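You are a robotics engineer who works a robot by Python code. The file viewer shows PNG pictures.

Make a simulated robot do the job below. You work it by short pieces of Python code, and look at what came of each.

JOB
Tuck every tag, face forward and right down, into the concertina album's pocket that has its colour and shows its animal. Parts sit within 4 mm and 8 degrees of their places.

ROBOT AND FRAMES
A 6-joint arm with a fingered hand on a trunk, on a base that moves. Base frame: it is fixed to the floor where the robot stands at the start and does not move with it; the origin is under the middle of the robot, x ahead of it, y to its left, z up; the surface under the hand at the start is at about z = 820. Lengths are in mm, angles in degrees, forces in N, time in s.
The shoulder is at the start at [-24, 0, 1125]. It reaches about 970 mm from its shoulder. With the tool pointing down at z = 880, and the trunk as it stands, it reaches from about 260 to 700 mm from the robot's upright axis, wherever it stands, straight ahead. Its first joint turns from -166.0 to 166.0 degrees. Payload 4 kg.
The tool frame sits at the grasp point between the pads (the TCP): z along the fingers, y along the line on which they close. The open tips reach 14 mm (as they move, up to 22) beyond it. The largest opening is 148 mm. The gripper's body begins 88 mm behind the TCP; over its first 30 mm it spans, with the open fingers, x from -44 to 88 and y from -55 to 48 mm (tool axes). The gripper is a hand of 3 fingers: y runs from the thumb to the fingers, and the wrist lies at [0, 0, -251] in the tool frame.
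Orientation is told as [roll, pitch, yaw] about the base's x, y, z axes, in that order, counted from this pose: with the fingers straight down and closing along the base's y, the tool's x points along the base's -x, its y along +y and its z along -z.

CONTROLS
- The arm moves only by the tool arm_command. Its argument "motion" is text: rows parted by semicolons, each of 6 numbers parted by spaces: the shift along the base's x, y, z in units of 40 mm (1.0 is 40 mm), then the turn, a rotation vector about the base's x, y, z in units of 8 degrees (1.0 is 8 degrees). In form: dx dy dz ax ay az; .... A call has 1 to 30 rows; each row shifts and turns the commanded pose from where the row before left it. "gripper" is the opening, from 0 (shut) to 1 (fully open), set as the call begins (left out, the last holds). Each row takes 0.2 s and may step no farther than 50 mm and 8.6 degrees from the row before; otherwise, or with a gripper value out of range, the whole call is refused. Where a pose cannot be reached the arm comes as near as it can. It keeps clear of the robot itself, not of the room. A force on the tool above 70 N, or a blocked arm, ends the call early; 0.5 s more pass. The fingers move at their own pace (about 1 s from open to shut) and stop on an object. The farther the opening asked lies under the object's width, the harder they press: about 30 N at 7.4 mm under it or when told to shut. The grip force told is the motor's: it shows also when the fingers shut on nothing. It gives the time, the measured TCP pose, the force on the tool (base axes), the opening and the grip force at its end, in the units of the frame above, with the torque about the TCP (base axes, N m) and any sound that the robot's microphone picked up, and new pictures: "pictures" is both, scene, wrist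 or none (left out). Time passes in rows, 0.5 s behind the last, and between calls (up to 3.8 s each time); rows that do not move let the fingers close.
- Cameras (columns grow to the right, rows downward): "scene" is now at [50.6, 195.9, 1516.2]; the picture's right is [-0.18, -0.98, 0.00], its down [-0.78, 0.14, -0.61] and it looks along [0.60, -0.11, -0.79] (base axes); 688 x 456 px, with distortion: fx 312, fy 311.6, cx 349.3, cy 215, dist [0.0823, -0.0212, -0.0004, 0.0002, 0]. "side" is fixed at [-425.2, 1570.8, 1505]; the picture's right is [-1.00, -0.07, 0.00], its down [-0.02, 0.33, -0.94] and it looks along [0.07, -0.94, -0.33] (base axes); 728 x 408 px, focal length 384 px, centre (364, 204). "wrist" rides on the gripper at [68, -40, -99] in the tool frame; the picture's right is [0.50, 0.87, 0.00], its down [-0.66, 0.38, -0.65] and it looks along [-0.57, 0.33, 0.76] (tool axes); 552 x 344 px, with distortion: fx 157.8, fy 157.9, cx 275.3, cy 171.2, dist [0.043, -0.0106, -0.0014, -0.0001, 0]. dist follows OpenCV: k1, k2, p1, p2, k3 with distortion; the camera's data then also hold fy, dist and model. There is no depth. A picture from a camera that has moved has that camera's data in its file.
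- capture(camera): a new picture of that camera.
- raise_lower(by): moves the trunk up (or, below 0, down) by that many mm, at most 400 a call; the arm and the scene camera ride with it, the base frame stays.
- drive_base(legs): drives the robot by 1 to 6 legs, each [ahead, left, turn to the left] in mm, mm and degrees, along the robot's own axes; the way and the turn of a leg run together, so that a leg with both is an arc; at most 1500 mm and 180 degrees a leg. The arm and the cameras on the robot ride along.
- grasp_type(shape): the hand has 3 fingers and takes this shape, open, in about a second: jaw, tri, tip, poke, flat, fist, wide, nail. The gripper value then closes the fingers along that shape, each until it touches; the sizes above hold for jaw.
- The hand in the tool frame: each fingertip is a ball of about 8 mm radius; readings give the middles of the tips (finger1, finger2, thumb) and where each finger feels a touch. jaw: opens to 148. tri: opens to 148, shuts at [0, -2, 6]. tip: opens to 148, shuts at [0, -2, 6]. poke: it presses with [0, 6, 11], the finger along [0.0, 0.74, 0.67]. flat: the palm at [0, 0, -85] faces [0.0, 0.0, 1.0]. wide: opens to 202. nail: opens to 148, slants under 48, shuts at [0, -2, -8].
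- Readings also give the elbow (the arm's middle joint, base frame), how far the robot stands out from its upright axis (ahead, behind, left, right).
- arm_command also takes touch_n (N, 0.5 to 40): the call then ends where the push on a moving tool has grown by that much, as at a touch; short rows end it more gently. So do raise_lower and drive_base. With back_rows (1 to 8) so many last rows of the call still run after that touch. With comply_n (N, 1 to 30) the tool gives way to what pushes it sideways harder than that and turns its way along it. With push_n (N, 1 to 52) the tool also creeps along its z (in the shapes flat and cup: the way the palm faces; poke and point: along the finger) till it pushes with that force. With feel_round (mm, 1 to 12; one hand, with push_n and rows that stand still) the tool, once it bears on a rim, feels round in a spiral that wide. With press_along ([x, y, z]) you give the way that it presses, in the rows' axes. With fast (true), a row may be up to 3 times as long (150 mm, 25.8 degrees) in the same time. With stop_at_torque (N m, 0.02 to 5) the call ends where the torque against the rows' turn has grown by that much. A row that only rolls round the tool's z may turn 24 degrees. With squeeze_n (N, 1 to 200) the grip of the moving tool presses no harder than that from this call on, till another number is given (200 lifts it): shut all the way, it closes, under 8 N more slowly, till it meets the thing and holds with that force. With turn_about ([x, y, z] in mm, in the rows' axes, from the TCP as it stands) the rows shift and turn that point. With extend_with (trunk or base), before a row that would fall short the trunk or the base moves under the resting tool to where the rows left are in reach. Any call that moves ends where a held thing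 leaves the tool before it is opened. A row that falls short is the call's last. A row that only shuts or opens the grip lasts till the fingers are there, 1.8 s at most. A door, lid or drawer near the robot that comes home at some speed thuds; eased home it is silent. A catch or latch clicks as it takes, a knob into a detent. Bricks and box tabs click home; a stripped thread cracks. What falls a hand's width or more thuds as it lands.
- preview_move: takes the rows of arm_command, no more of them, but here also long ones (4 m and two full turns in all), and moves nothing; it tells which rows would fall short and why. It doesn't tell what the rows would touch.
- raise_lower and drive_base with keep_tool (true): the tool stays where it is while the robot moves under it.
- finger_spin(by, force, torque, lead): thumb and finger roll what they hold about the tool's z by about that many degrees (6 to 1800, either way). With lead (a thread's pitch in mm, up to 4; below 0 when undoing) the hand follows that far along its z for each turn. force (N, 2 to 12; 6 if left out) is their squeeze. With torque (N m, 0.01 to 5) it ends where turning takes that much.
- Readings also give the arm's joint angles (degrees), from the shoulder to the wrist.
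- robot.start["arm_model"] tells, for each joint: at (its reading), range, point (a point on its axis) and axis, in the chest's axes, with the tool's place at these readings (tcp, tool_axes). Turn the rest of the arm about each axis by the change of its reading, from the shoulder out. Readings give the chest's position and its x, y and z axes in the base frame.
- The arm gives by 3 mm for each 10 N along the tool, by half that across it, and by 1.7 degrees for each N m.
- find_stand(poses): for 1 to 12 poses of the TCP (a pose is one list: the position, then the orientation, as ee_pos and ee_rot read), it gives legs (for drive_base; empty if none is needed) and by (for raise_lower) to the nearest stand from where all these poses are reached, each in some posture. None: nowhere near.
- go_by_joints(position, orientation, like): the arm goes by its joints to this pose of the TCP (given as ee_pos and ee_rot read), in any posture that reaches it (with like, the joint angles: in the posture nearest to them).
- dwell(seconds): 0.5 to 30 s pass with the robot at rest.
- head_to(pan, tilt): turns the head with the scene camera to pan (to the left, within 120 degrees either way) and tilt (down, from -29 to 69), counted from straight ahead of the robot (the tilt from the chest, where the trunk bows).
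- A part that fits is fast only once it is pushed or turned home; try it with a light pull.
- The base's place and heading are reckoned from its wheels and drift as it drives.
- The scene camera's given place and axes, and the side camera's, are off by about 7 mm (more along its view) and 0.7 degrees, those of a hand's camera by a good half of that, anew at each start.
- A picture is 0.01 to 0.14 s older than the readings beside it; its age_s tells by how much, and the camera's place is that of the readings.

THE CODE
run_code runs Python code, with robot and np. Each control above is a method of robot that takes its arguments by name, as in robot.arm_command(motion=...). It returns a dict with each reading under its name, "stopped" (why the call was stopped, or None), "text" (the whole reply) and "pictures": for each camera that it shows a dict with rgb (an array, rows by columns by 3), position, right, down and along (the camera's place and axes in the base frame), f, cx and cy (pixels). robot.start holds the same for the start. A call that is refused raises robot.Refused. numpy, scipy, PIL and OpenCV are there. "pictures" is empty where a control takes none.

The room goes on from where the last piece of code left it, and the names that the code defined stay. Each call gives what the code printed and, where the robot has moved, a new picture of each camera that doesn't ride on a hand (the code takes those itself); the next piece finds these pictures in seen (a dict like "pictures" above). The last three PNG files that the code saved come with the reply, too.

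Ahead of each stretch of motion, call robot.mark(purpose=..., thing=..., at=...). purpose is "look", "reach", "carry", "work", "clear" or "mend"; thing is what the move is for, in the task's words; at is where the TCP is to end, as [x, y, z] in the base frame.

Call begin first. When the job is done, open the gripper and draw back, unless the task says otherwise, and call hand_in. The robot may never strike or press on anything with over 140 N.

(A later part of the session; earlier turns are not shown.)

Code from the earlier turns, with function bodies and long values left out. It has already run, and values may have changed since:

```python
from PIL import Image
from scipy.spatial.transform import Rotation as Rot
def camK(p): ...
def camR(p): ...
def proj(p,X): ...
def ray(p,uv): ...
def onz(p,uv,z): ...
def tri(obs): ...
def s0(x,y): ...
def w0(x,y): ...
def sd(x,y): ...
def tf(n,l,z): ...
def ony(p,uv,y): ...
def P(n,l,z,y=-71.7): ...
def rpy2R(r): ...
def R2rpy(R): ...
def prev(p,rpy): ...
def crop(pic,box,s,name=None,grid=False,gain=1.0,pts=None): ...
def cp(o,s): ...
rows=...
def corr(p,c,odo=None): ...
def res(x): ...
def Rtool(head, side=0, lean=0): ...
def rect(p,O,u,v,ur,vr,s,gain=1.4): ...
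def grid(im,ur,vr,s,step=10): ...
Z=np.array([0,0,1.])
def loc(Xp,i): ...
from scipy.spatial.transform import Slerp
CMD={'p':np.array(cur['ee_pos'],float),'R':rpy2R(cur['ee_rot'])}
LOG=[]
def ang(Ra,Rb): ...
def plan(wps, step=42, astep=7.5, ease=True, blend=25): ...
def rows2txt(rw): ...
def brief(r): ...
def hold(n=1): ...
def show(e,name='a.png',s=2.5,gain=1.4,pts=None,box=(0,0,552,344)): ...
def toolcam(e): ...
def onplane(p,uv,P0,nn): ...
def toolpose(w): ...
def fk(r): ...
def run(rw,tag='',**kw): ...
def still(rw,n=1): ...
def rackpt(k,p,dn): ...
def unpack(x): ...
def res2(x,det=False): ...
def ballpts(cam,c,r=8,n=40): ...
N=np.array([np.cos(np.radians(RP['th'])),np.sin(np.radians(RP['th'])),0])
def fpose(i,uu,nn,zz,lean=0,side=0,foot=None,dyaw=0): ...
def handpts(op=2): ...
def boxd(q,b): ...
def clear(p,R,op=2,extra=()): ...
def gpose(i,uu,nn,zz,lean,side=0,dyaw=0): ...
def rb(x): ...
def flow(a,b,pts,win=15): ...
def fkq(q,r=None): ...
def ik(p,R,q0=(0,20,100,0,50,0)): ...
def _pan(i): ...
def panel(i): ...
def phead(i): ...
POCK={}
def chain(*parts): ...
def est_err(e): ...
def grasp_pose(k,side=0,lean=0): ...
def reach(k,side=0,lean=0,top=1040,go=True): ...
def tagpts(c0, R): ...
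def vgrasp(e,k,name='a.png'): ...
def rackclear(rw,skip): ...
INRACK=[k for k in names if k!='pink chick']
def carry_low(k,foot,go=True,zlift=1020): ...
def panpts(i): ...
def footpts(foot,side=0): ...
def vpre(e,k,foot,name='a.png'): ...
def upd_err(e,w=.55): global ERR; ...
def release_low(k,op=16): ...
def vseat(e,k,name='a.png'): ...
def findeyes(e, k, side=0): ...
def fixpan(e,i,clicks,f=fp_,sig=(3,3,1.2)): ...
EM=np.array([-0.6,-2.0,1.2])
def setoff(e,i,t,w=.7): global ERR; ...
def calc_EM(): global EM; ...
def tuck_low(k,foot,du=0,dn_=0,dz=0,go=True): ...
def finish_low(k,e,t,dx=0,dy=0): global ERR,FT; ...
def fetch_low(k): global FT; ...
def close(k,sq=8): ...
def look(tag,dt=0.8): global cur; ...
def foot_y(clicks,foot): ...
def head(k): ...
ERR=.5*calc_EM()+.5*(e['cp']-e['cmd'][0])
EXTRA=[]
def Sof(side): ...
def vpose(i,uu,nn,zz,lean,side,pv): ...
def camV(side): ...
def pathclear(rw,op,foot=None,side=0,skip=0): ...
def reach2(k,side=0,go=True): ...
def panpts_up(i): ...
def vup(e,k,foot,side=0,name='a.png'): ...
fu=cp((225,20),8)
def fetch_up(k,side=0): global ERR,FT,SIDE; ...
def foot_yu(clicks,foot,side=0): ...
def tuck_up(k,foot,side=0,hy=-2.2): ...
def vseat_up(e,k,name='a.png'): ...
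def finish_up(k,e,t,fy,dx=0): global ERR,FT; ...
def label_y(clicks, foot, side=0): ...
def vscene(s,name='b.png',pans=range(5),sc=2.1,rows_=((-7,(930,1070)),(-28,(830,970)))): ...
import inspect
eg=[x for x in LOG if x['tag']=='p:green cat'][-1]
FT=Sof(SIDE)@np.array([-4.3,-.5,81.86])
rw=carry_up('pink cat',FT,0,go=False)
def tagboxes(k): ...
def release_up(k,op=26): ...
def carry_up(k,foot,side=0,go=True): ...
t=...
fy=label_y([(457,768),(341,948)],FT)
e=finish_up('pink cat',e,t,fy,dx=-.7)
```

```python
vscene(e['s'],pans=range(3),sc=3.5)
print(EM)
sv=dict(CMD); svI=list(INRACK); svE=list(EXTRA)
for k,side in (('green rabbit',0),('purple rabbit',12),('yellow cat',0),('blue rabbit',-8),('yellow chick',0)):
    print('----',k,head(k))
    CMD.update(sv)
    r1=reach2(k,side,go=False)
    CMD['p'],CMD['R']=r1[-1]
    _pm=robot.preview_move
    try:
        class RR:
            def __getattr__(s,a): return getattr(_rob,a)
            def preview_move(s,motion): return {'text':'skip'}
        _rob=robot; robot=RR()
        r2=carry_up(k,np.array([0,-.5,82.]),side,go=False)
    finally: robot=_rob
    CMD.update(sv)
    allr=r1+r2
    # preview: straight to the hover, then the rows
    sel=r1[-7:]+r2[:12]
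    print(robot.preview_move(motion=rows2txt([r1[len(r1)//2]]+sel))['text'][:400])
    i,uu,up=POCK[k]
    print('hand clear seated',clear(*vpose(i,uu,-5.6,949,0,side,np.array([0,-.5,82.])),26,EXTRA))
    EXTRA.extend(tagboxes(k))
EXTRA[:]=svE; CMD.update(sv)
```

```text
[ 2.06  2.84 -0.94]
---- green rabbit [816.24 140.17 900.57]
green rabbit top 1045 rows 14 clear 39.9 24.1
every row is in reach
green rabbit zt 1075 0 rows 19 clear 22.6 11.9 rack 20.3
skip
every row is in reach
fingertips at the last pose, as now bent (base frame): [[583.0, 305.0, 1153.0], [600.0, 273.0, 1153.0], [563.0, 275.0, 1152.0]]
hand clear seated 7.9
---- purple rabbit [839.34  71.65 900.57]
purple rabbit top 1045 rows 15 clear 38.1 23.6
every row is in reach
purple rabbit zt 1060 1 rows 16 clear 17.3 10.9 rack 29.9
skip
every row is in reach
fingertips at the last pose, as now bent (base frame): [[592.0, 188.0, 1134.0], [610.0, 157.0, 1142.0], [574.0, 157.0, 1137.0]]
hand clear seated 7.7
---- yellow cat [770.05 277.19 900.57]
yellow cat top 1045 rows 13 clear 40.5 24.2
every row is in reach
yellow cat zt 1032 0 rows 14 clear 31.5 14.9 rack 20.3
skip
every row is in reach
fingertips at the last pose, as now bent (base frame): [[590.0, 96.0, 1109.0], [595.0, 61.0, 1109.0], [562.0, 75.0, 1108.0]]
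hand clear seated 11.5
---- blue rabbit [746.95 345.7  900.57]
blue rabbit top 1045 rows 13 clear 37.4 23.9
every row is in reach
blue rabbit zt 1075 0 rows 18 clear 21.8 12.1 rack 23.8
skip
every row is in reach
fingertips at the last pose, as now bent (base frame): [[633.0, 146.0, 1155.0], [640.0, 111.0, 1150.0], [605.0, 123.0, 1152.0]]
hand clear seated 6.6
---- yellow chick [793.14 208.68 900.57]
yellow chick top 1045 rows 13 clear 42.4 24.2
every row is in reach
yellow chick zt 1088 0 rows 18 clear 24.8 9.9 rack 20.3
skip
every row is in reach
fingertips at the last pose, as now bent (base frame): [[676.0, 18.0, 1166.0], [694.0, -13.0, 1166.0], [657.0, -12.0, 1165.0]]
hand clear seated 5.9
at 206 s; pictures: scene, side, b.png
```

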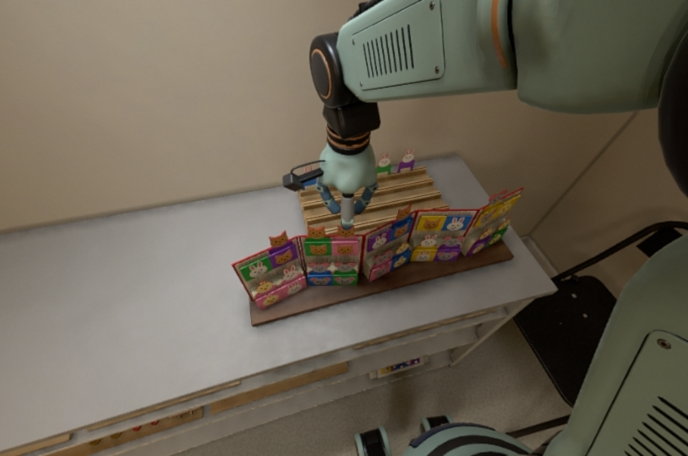

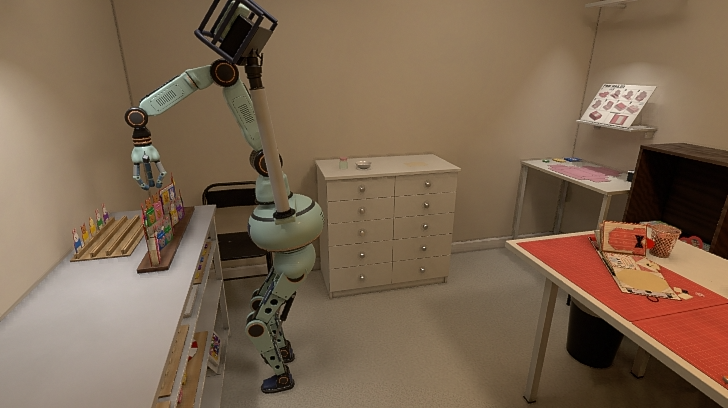

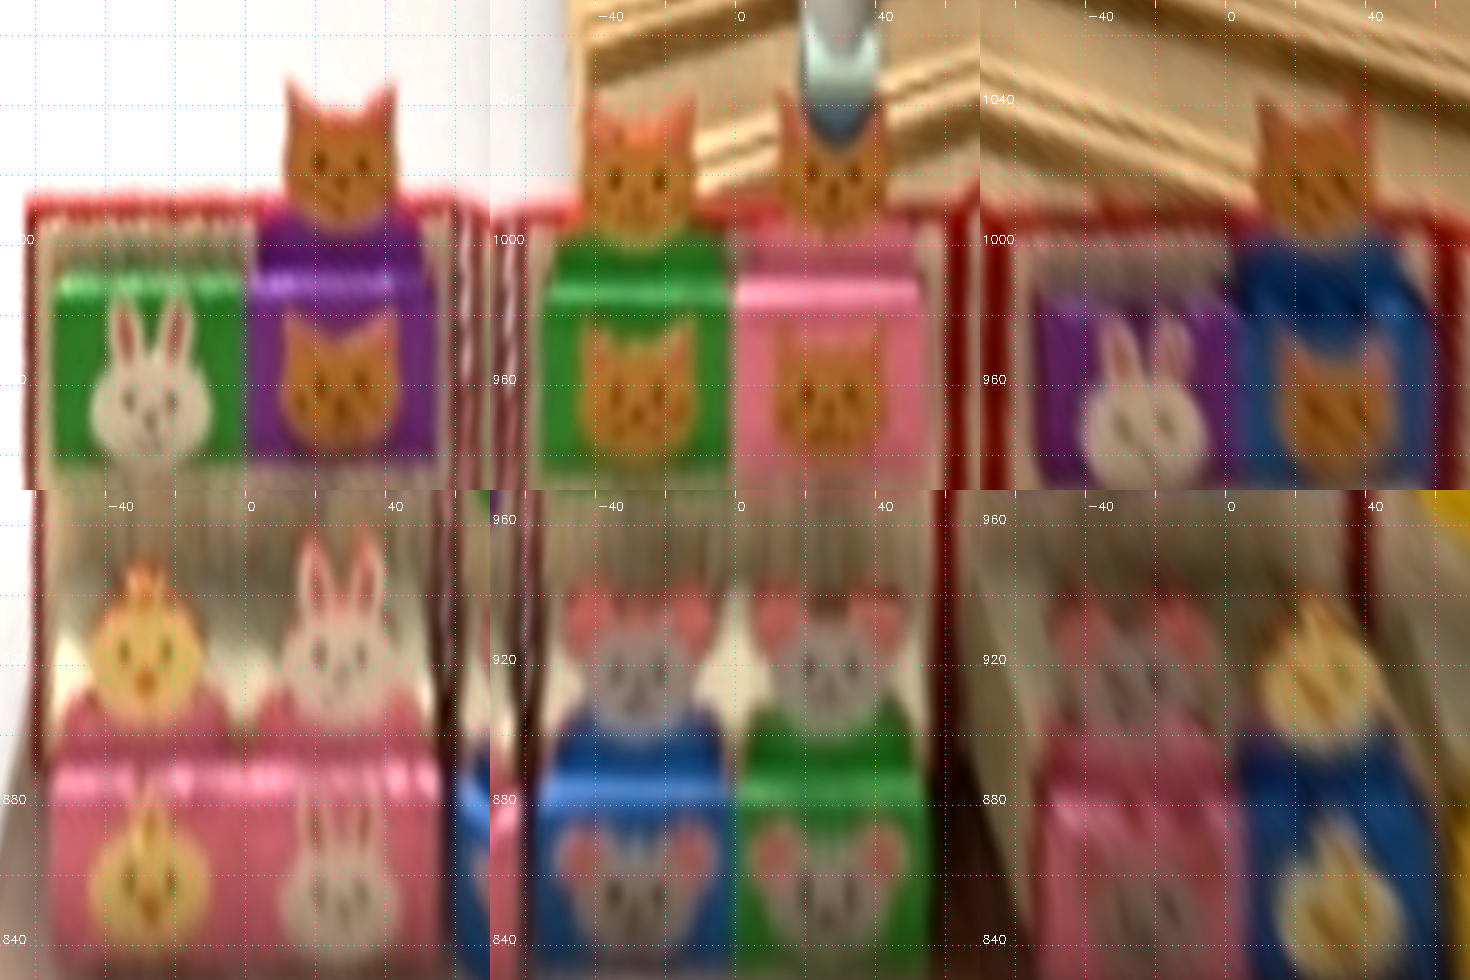

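```python
src=inspect.getsource(carry_up).replace("cl2>=10.5","cl2>=9").replace("cl2>=10 and","cl2>=8.5 and")
exec(src)
e=fetch_up('green rabbit'); print(FT)
```

```text
green rabbit top 1045 rows 14 clear 39.9 24.1
t 209.3 pos [818.2, 141.1, 906.3] err [ 1.6  3.  -3.2] [ 0.1  0.3 -0.1] F [0.5, 0.0, -0.2] open 31.6 gf 0.0  
   > joints allow a turn about the tool's z of: [180.0, -160.0]
   cam-derived err [ 1.5  3.4 -2. ] [ 0.2   0.15 -0.26]
green rabbit offset l,n 0.4 0.4 score 0.66 head in tool [ 0.1  -1.9   7.01]
t 210.8 pos [818.3, 141.2, 906.8] err [ 1.7  3.1 -2.7] [ 0.1  0.3 -0.1] F [0.3, 0.2, 0.1] open 1.5 gf 6.3  
   > mean force: [0.0, -0.3, 0.18]
   > touch: [[7.8, 0.1, 5.5], [-6.0, -2.4, 6.8], [0.4, -4.0, 6.1]]
   > joints allow a turn about the tool's z of: [180.0, -160.0]
   cam-derived err [ 1.7  3.4 -1.4] [ 0.21  0.1  -0.26]
[[8.5, 5.6, 6.4], [-6.7, 4.6, 6.8], [-0.1, -10.3, 7.3]]
green rabbit zt 1060 1 rows 19 clear 15.4 9.5 rack 20.3
t 215.2 pos [410.3, 389.2, 1094.8] err [-0.7  3.5 -1.9] [ 0.3  0.1 -0. ] F [0.2, 0.3, -0.5] open 1.8 gf 7.7  
   > touch: [[2.5, 1.7, 5.4], [-3.3, 2.5, 5.2], [0.0, -2.7, 5.5]]
   > joints allow a turn about the tool's z of: [140.0, -200.0]
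   cam-derived err [-0.7  3.3 -0.3] [ 0.31  0.1  -0.04]
[-0.2  -0.5  81.01]
at 215 s; pictures: scene, side, c.png, a.png
```

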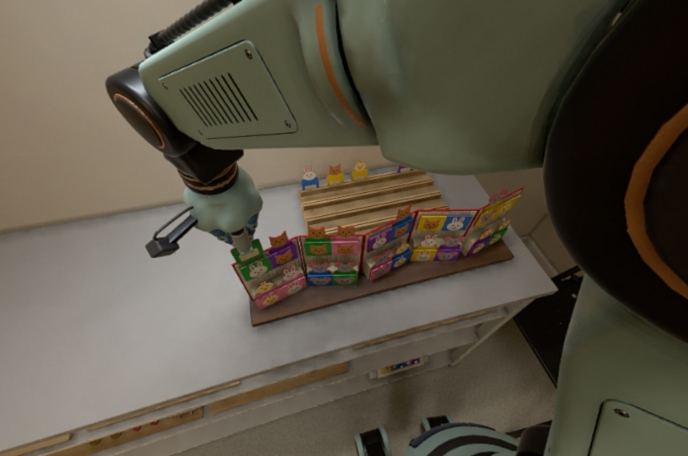

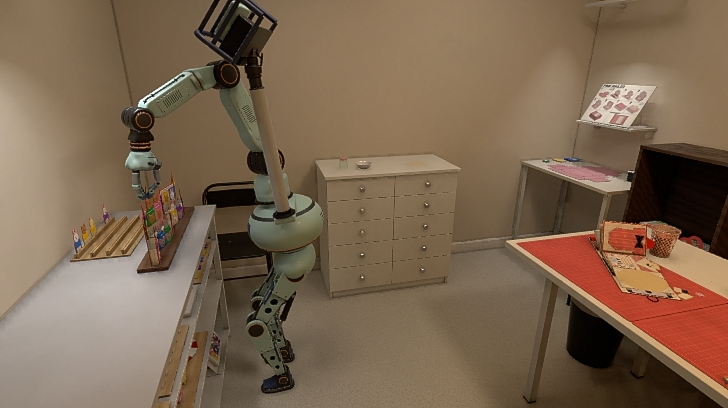

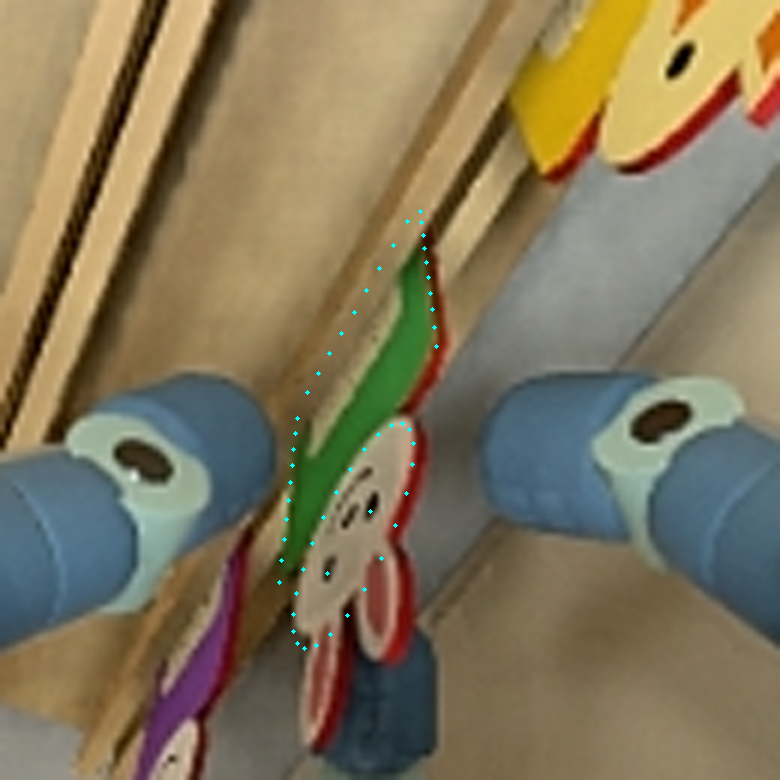

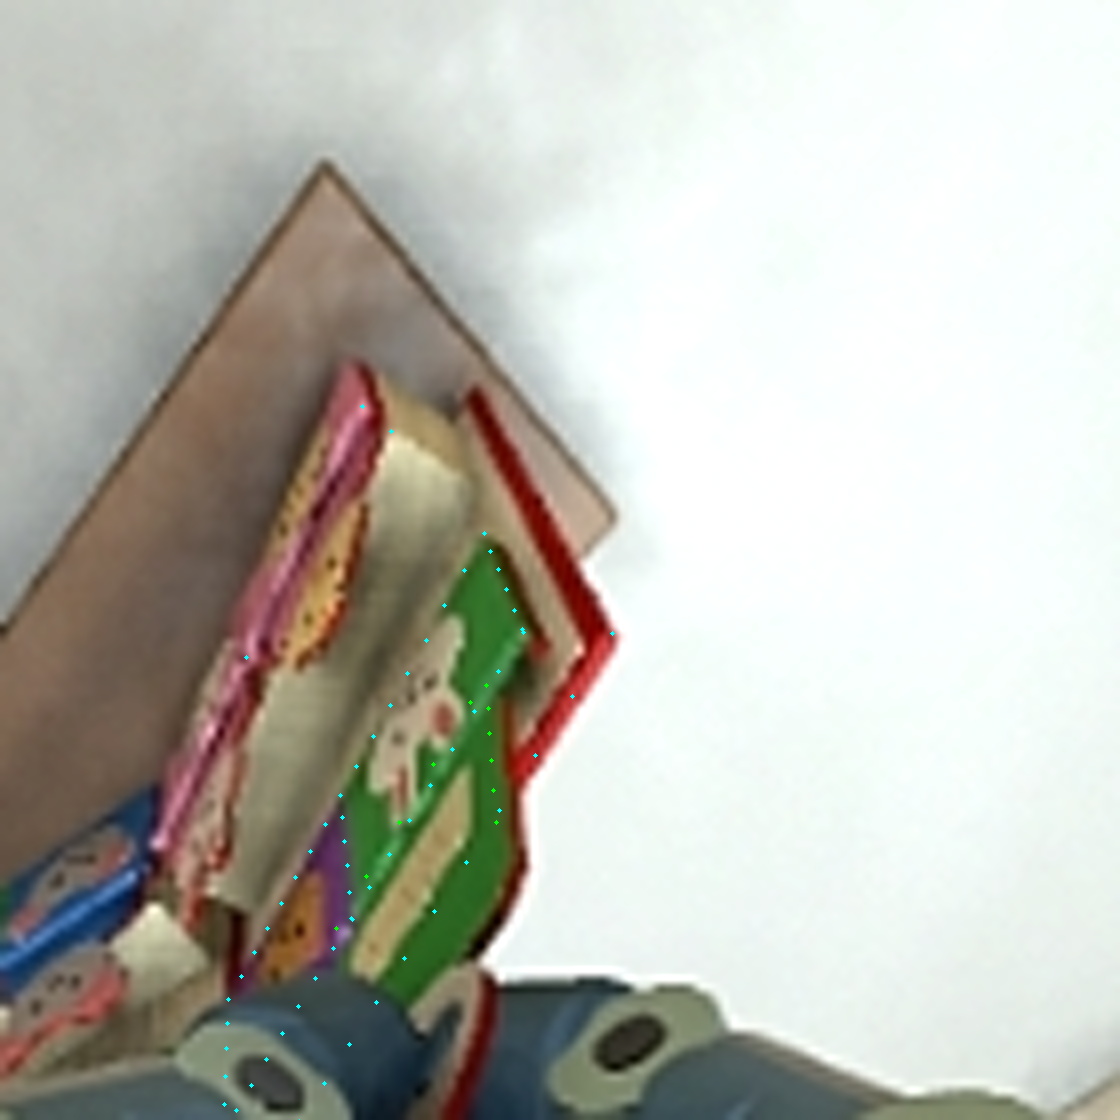

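```python
t=fixpan(e,0,dict(ubl=(485,538),ull=(525,635),ubm=(336,795),ptl=(615,636),tfl=(389,429),llm=(249,652)),f=fu)
fy=label_y([(468,764),(355,950)],FT); print(fy)
print('edge',onplane(camV(0),[fu(514,872)],[0,-2.3,0],[0,1,0]),onplane(camV(0),[fu(503,705)],[0,fy-1,0],[0,1,0]))
a=crop(eg['w'],(255,95,305,150),14,None,gain=1.5); b=crop(e['w'],(255,95,305,150),14,None,gain=1.5)
Image.fromarray(np.hstack([a,b])).save('b.png')
```

```text
panel shift u,n,z [0.07 0.24 0.27] res {'ubl': [-0.0, -0.3], 'ull': [-0.2, -0.5], 'ubm': [0.6, 0.2], 'ptl': [-0.1, -0.1], 'tfl': [0.4, 0.5], 'llm': [-0.2, 0.8]}
label edge [[15.1, 0.7, 72.0], [-17.6, 0.8, 72.0]]
1.779744594855412
edge [[25.14 -2.3  18.48]] [[23.9   0.78 72.77]]
at 215 s; pictures: b.png
```

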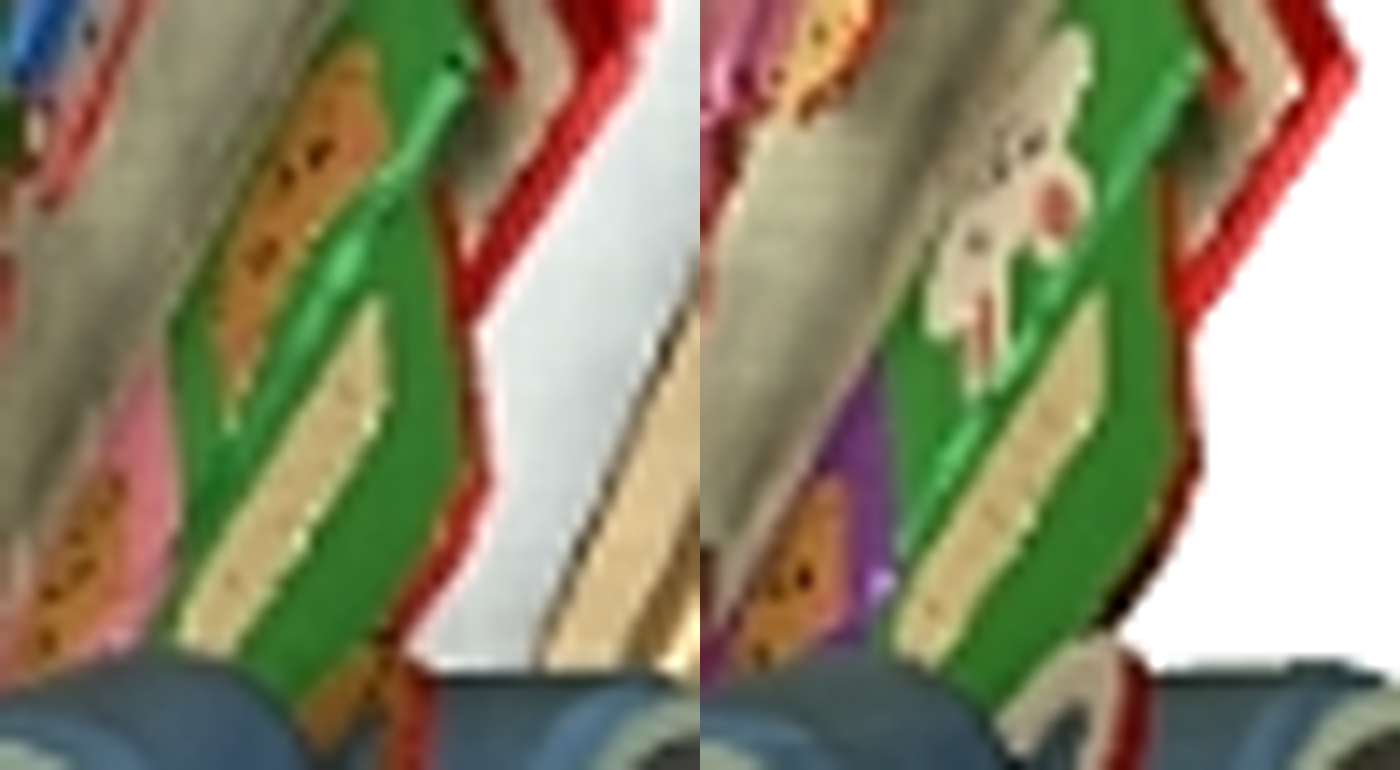

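```python
e=finish_up('green rabbit',e,t,fy-.2,dx=.8)
```

```text
page moved -0.0 0.2 ERR [ 0.62  3.08 -0.8 ]
tilt 2.9 clear 9.4 9.4
t 218.5 pos [430.9, 398.7, 1030.3] err [ 2.3  3.8 -0.5] [ 0.4 -0.2 -0.1] F [0.4, 0.9, -0.2] open 1.8 gf 7.9  
   > touch: [-, [-2.8, 1.7, 4.4], [-0.8, -3.4, 6.3]]
   > joints allow a turn about the tool's z of: [150.0, -190.0]
   cam-derived err [2.3 4.4 0. ] [ 0.33 -0.09  0.03]
foot now [-27.84  -3.24 949.3 ] [-28.36  -3.11 949.82]
t 219.7 pos [431.7, 396.1, 1080.6] err [ 1.8  0.4 -0.2] [ 0.3 -0.1 -0.1] F [0.8, 0.5, 0.7] open 25.4 gf 0.1  
   > joints allow a turn about the tool's z of: [150.0, -190.0]
   cam-derived err [1.8 2.8 0.7] [ 0.48 -0.22 -0.02]
at 220 s; pictures: scene, side, b.png, a.png
```

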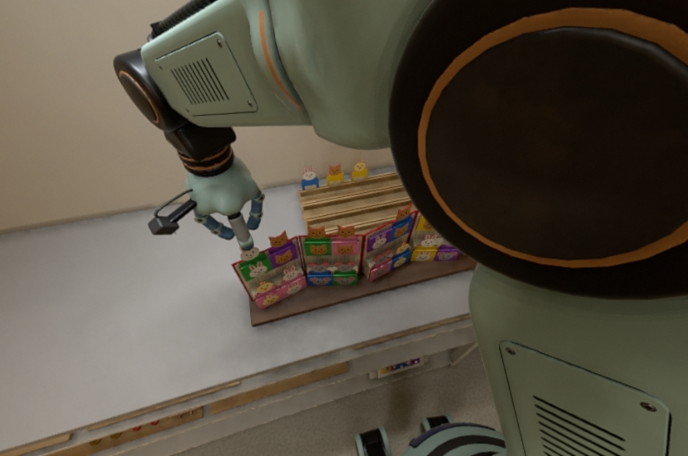

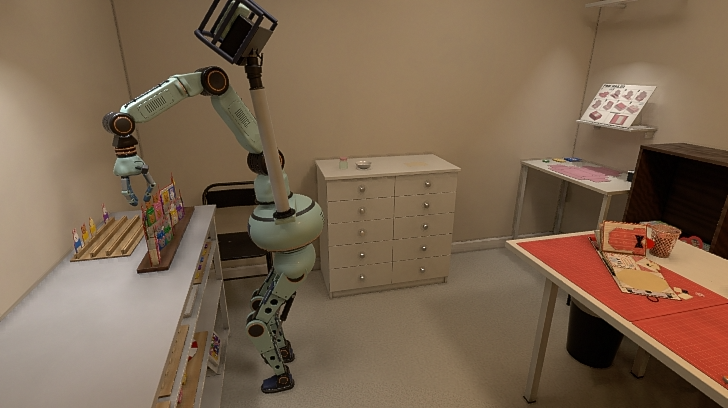

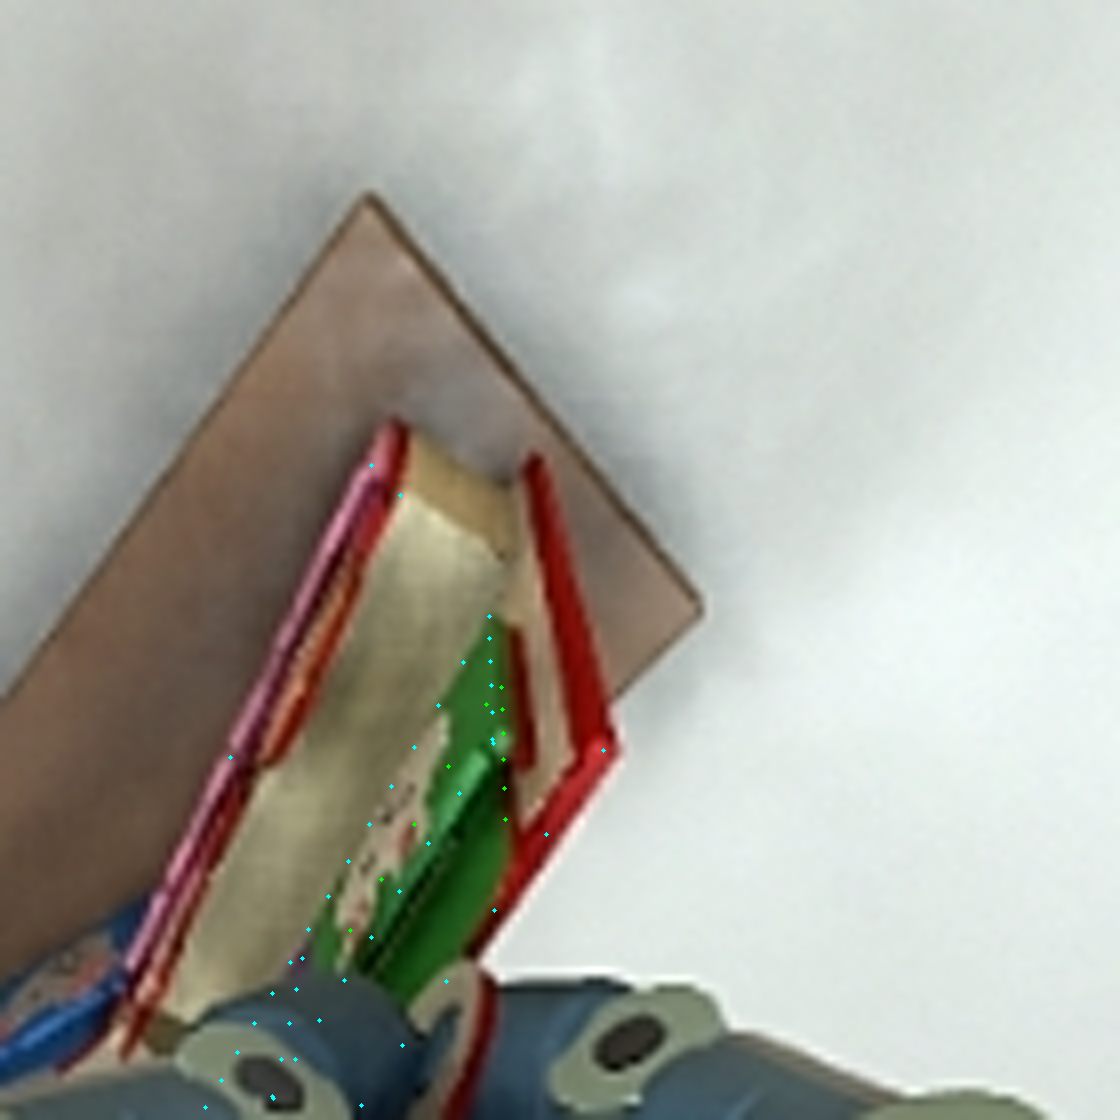

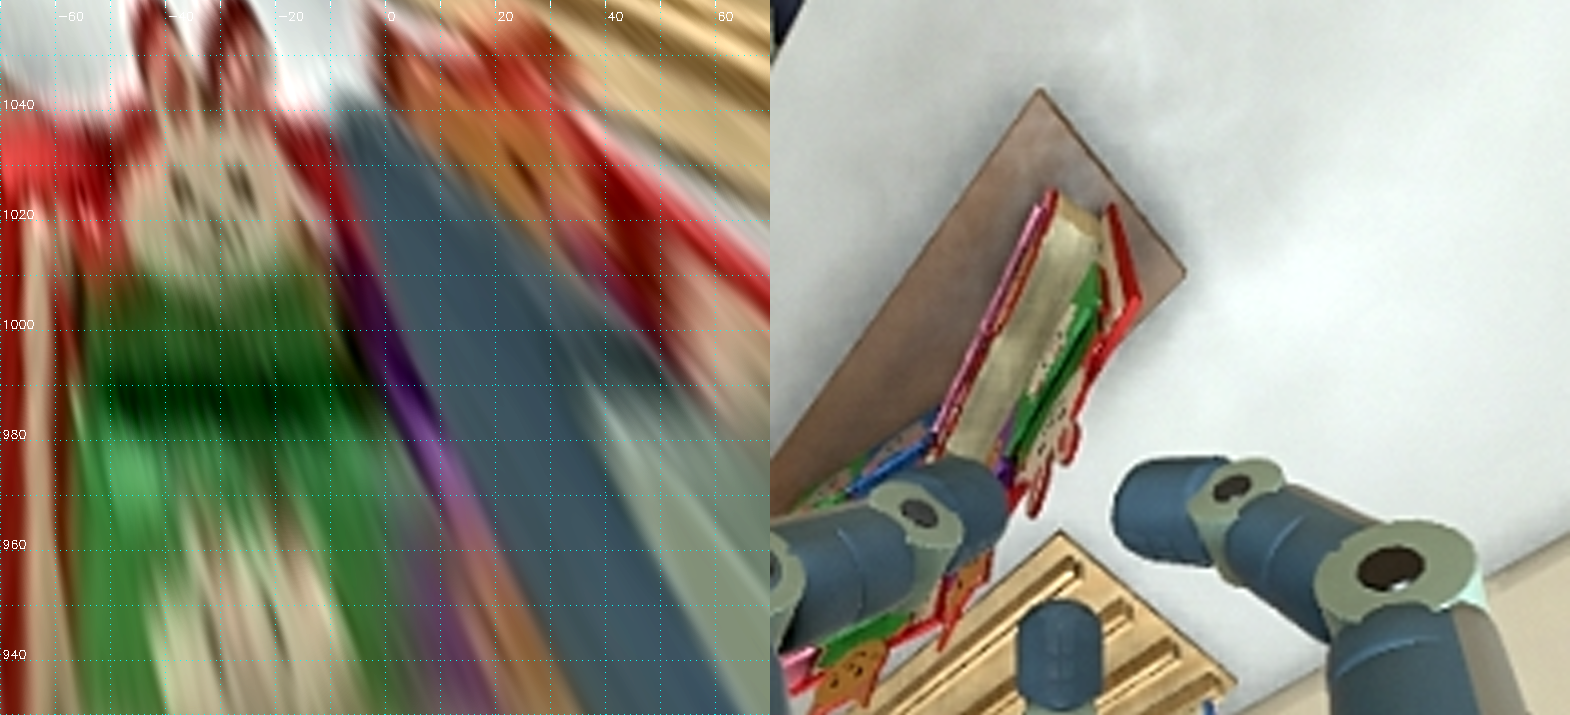

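```python
e=fetch_up('purple rabbit',12); print(FT)
```

```text
purple rabbit top 1045 rows 18 clear 26.3 15.4
t 223.7 pos [841.1, 72.5, 909.3] err [ 1.6  1.8 -0.2] [0.3 0.  0. ] F [-0.2, -0.1, 0.4] open 31.1 gf 0.1  
   > joints allow a turn about the tool's z of: [180.0, -160.0]
   cam-derived err [3.1 2.3 0. ] [0.41 0.11 0.04]
purple rabbit offset l,n 1.0 -0.3 score 0.59 head in tool [ 2.1  -2.92  8.19]
t 225.2 pos [841.1, 72.6, 909.7] err [1.6 1.9 0.2] [0.3 0.  0. ] F [0.6, 0.2, -0.1] open 1.2 gf 7.9  
   > mean force: [0.02, 0.02, 0.13]
   > touch: [[4.0, 0.7, 4.8], [-1.8, 0.6, 6.4], [0.2, -2.9, 6.1]]
   > joints allow a turn about the tool's z of: [180.0, -160.0]
   cam-derived err [3.1 2.4 0.4] [0.43 0.07 0.08]
[[6.7, 5.1, 5.2], [-6.1, 4.2, 6.0], [-0.5, -8.3, 6.5]]
purple rabbit zt 1032 1 rows 15 clear 28.0 10.2 rack 93.2
t 228.7 pos [494.3, 153.2, 1096.4] err [-0.2  2.9 -1.8] [ 0.3 -0.   0. ] F [-0.2, 0.4, 0.5] open 1.5 gf 7.6  
   > touch: [-, -, [-0.3, -2.4, 5.6]]
   > joints allow a turn about the tool's z of: [160.0, -180.0]
   cam-derived err [-0.2  3.9 -1.7] [ 0.41 -0.1   0.01]
[ 0.05 -0.5  82.45]
at 229 s; pictures: scene, side, c.png, a.png
```

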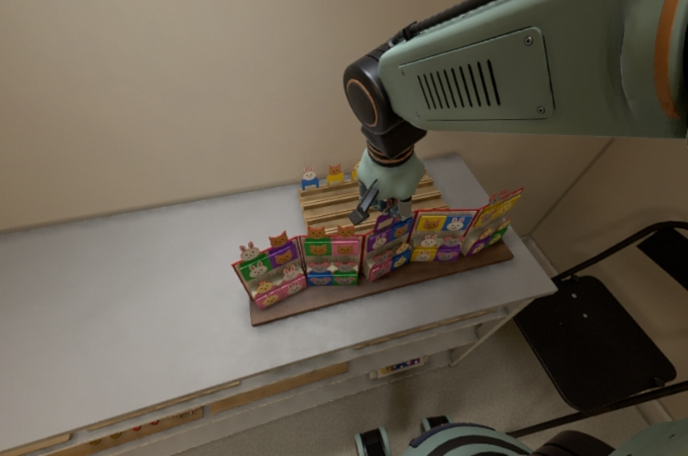

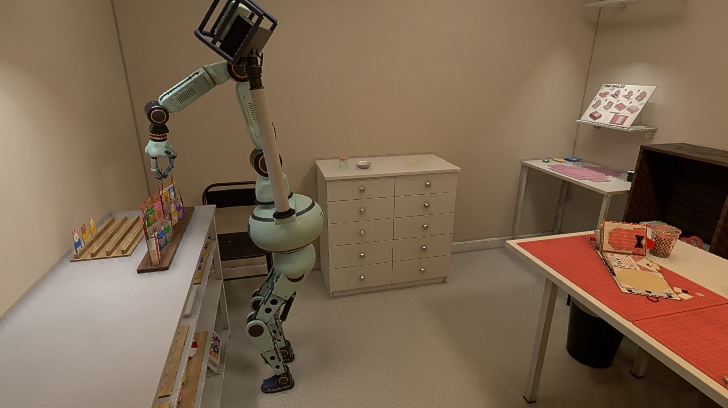

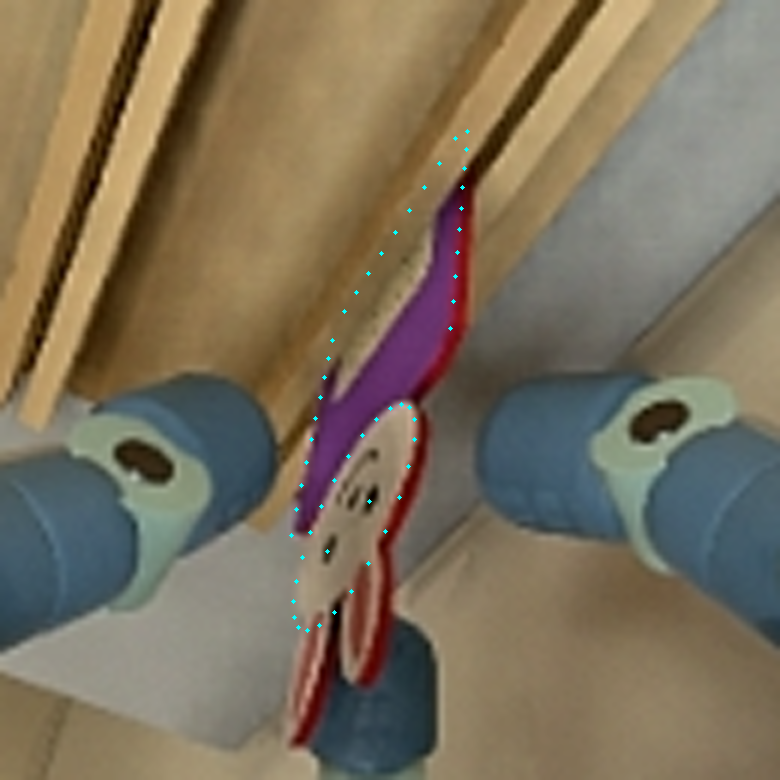

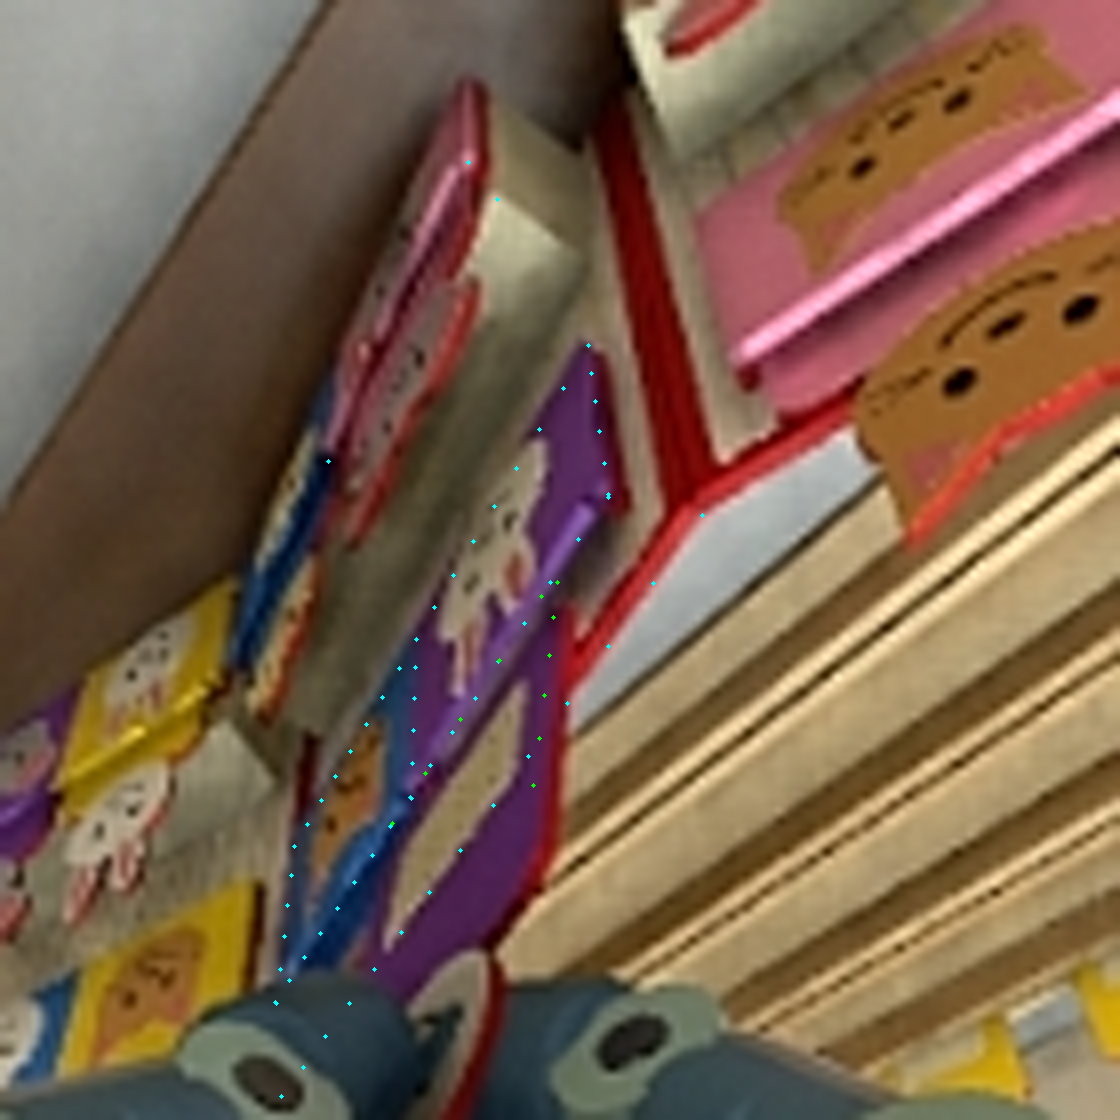

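```python
t=fixpan(e,2,dict(ubl=(586,343),ull=(603,497),ubm=(417,630),ptl=(698,514),tfl=(495,194),llm=(330,458)),f=fu)
fy=label_y([(524,678),(400,862)],FT,12); print(fy)
print('edge',onplane(camV(12),[fu(540,860)],[0,-2.3,0],[0,1,0]),onplane(camV(12),[fu(560,608)],[0,fy-1,0],[0,1,0]))
print('label top',onplane(camV(12),[fu(517,768),fu(386,952)],[0,-.8,0],[0,1,0]))
Image.fromarray(crop(e['w'],(262,85,312,150),16,None,gain=1.9)).save('b.png')
```

```text
panel shift u,n,z [ 0.01 -0.38 -0.4 ] res {'ubl': [-0.1, 0.1], 'ull': [0.3, -0.7], 'ubm': [-0.3, 0.8], 'ptl': [0.2, -0.3], 'tfl': [0.1, 0.3], 'llm': [-0.4, 0.1]}
label edge [[14.1, 0.4, 73.4], [-19.1, 0.6, 73.4]]
1.4809482717283373
edge [[25.61 -2.3  19.61]] [[21.66  0.48 78.7 ]]
label top [[ 16.62  -0.8   48.62]
 [-14.69  -0.8   47.64]]
at 229 s; pictures: b.png
```

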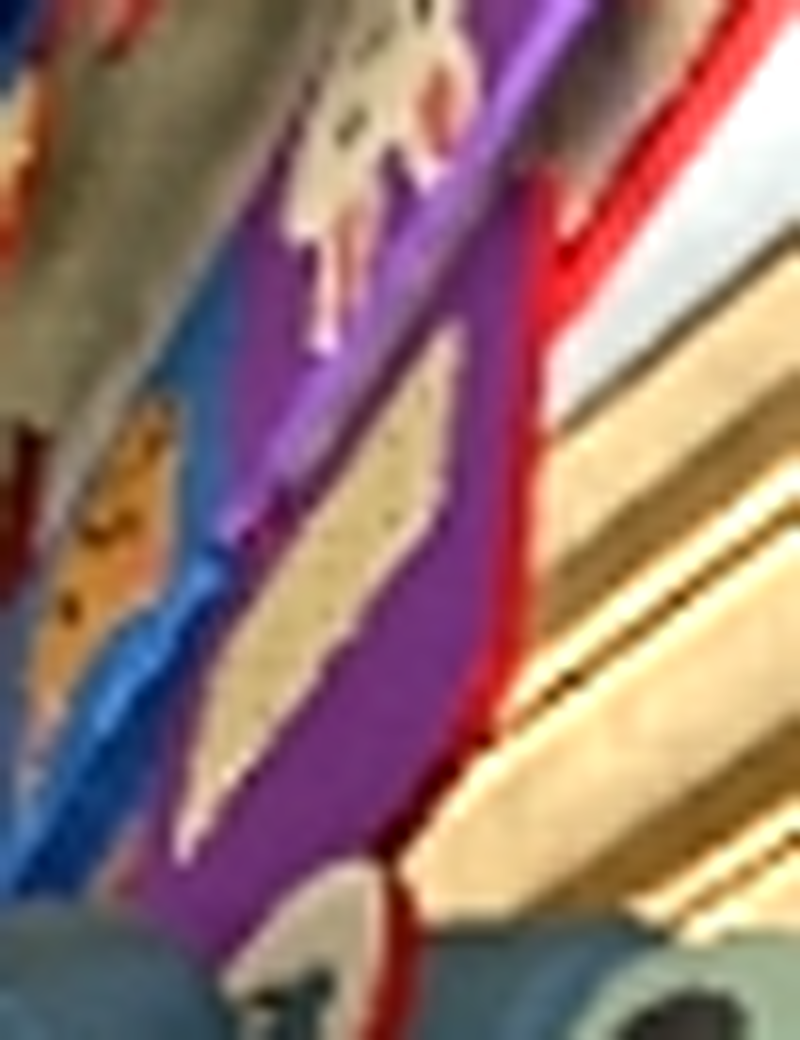

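```python
egr=[x for x in LOG if x['tag']=='g:purple rabbit'][-1]; ecl=[x for x in LOG if x['tag']=='c:purple rabbit'][-1]
ims=[crop(x['w'],(258,88,308,152),11,None,gain=1.7) for x in (egr,ecl,e)]
Image.fromarray(np.hstack(ims)).save('b.png')
fc=lambda x,y:(215+x/6-.5,70+y/6-.5)
print(onplane(camV(12),[fc(430,260),fc(338,402),fc(452,335),fc(297,530)],[0,-3.9,0],[0,1,0]))
```

```text
[[ 16.15  -3.9   50.88]
 [-13.1   -3.9   47.11]
 [ 24.88  -3.9   21.33]
 [-21.07  -3.9   22.6 ]]
at 229 s; pictures: b.png
```

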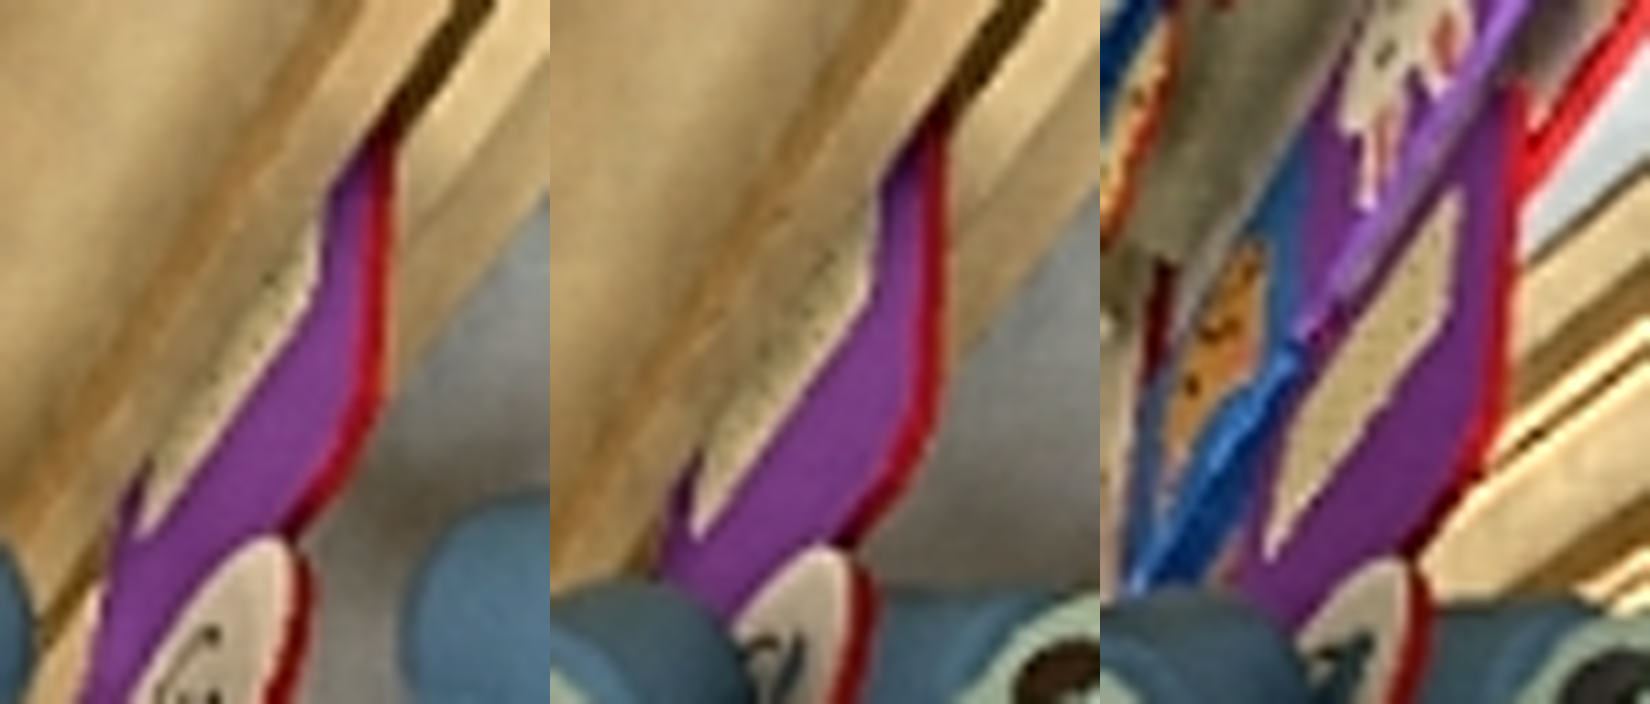

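```python
SIDE=10; FT=Sof(-2)@np.array([-1.4,-.5,82.45]); print(FT)
e=finish_up('purple rabbit',e,t,1.5,dx=0)
```

```text
[ 1.48 -0.5  82.45]
page moved 0.3 -0.4 ERR [ 0.93  3.38 -1.13]
tilt 2.8 clear 9.6 9.1
t 232.0 pos [512.2, 161.4, 1031.5] err [ 0.6  3.2 -1.1] [ 0.3  0.1 -0.2] F [0.2, -0.5, -0.3] open 1.6 gf 8.3  
   > touch: [-, -, [-0.4, -3.0, 6.0]]
   > joints allow a turn about the tool's z of: [160.0, -170.0]
   cam-derived err [ 1.1  3.8 -0.4] [ 0.34  0.16 -0.22]
foot now [-28.28  -5.79 949.08] [-28.59  -5.16 949.78]
t 233.3 pos [514.1, 163.4, 1080.8] err [ 1.2  4.4 -1.8] [ 0.4 -0.  -0.2] F [0.4, -0.3, -0.1] open 25.1 gf 0.0  
   > joints allow a turn about the tool's z of: [170.0, -170.0]
   cam-derived err [2.4 4.  0.2] [ 0.36  0.14 -0.09]
at 233 s; pictures: scene, side, b.png, a.png
```

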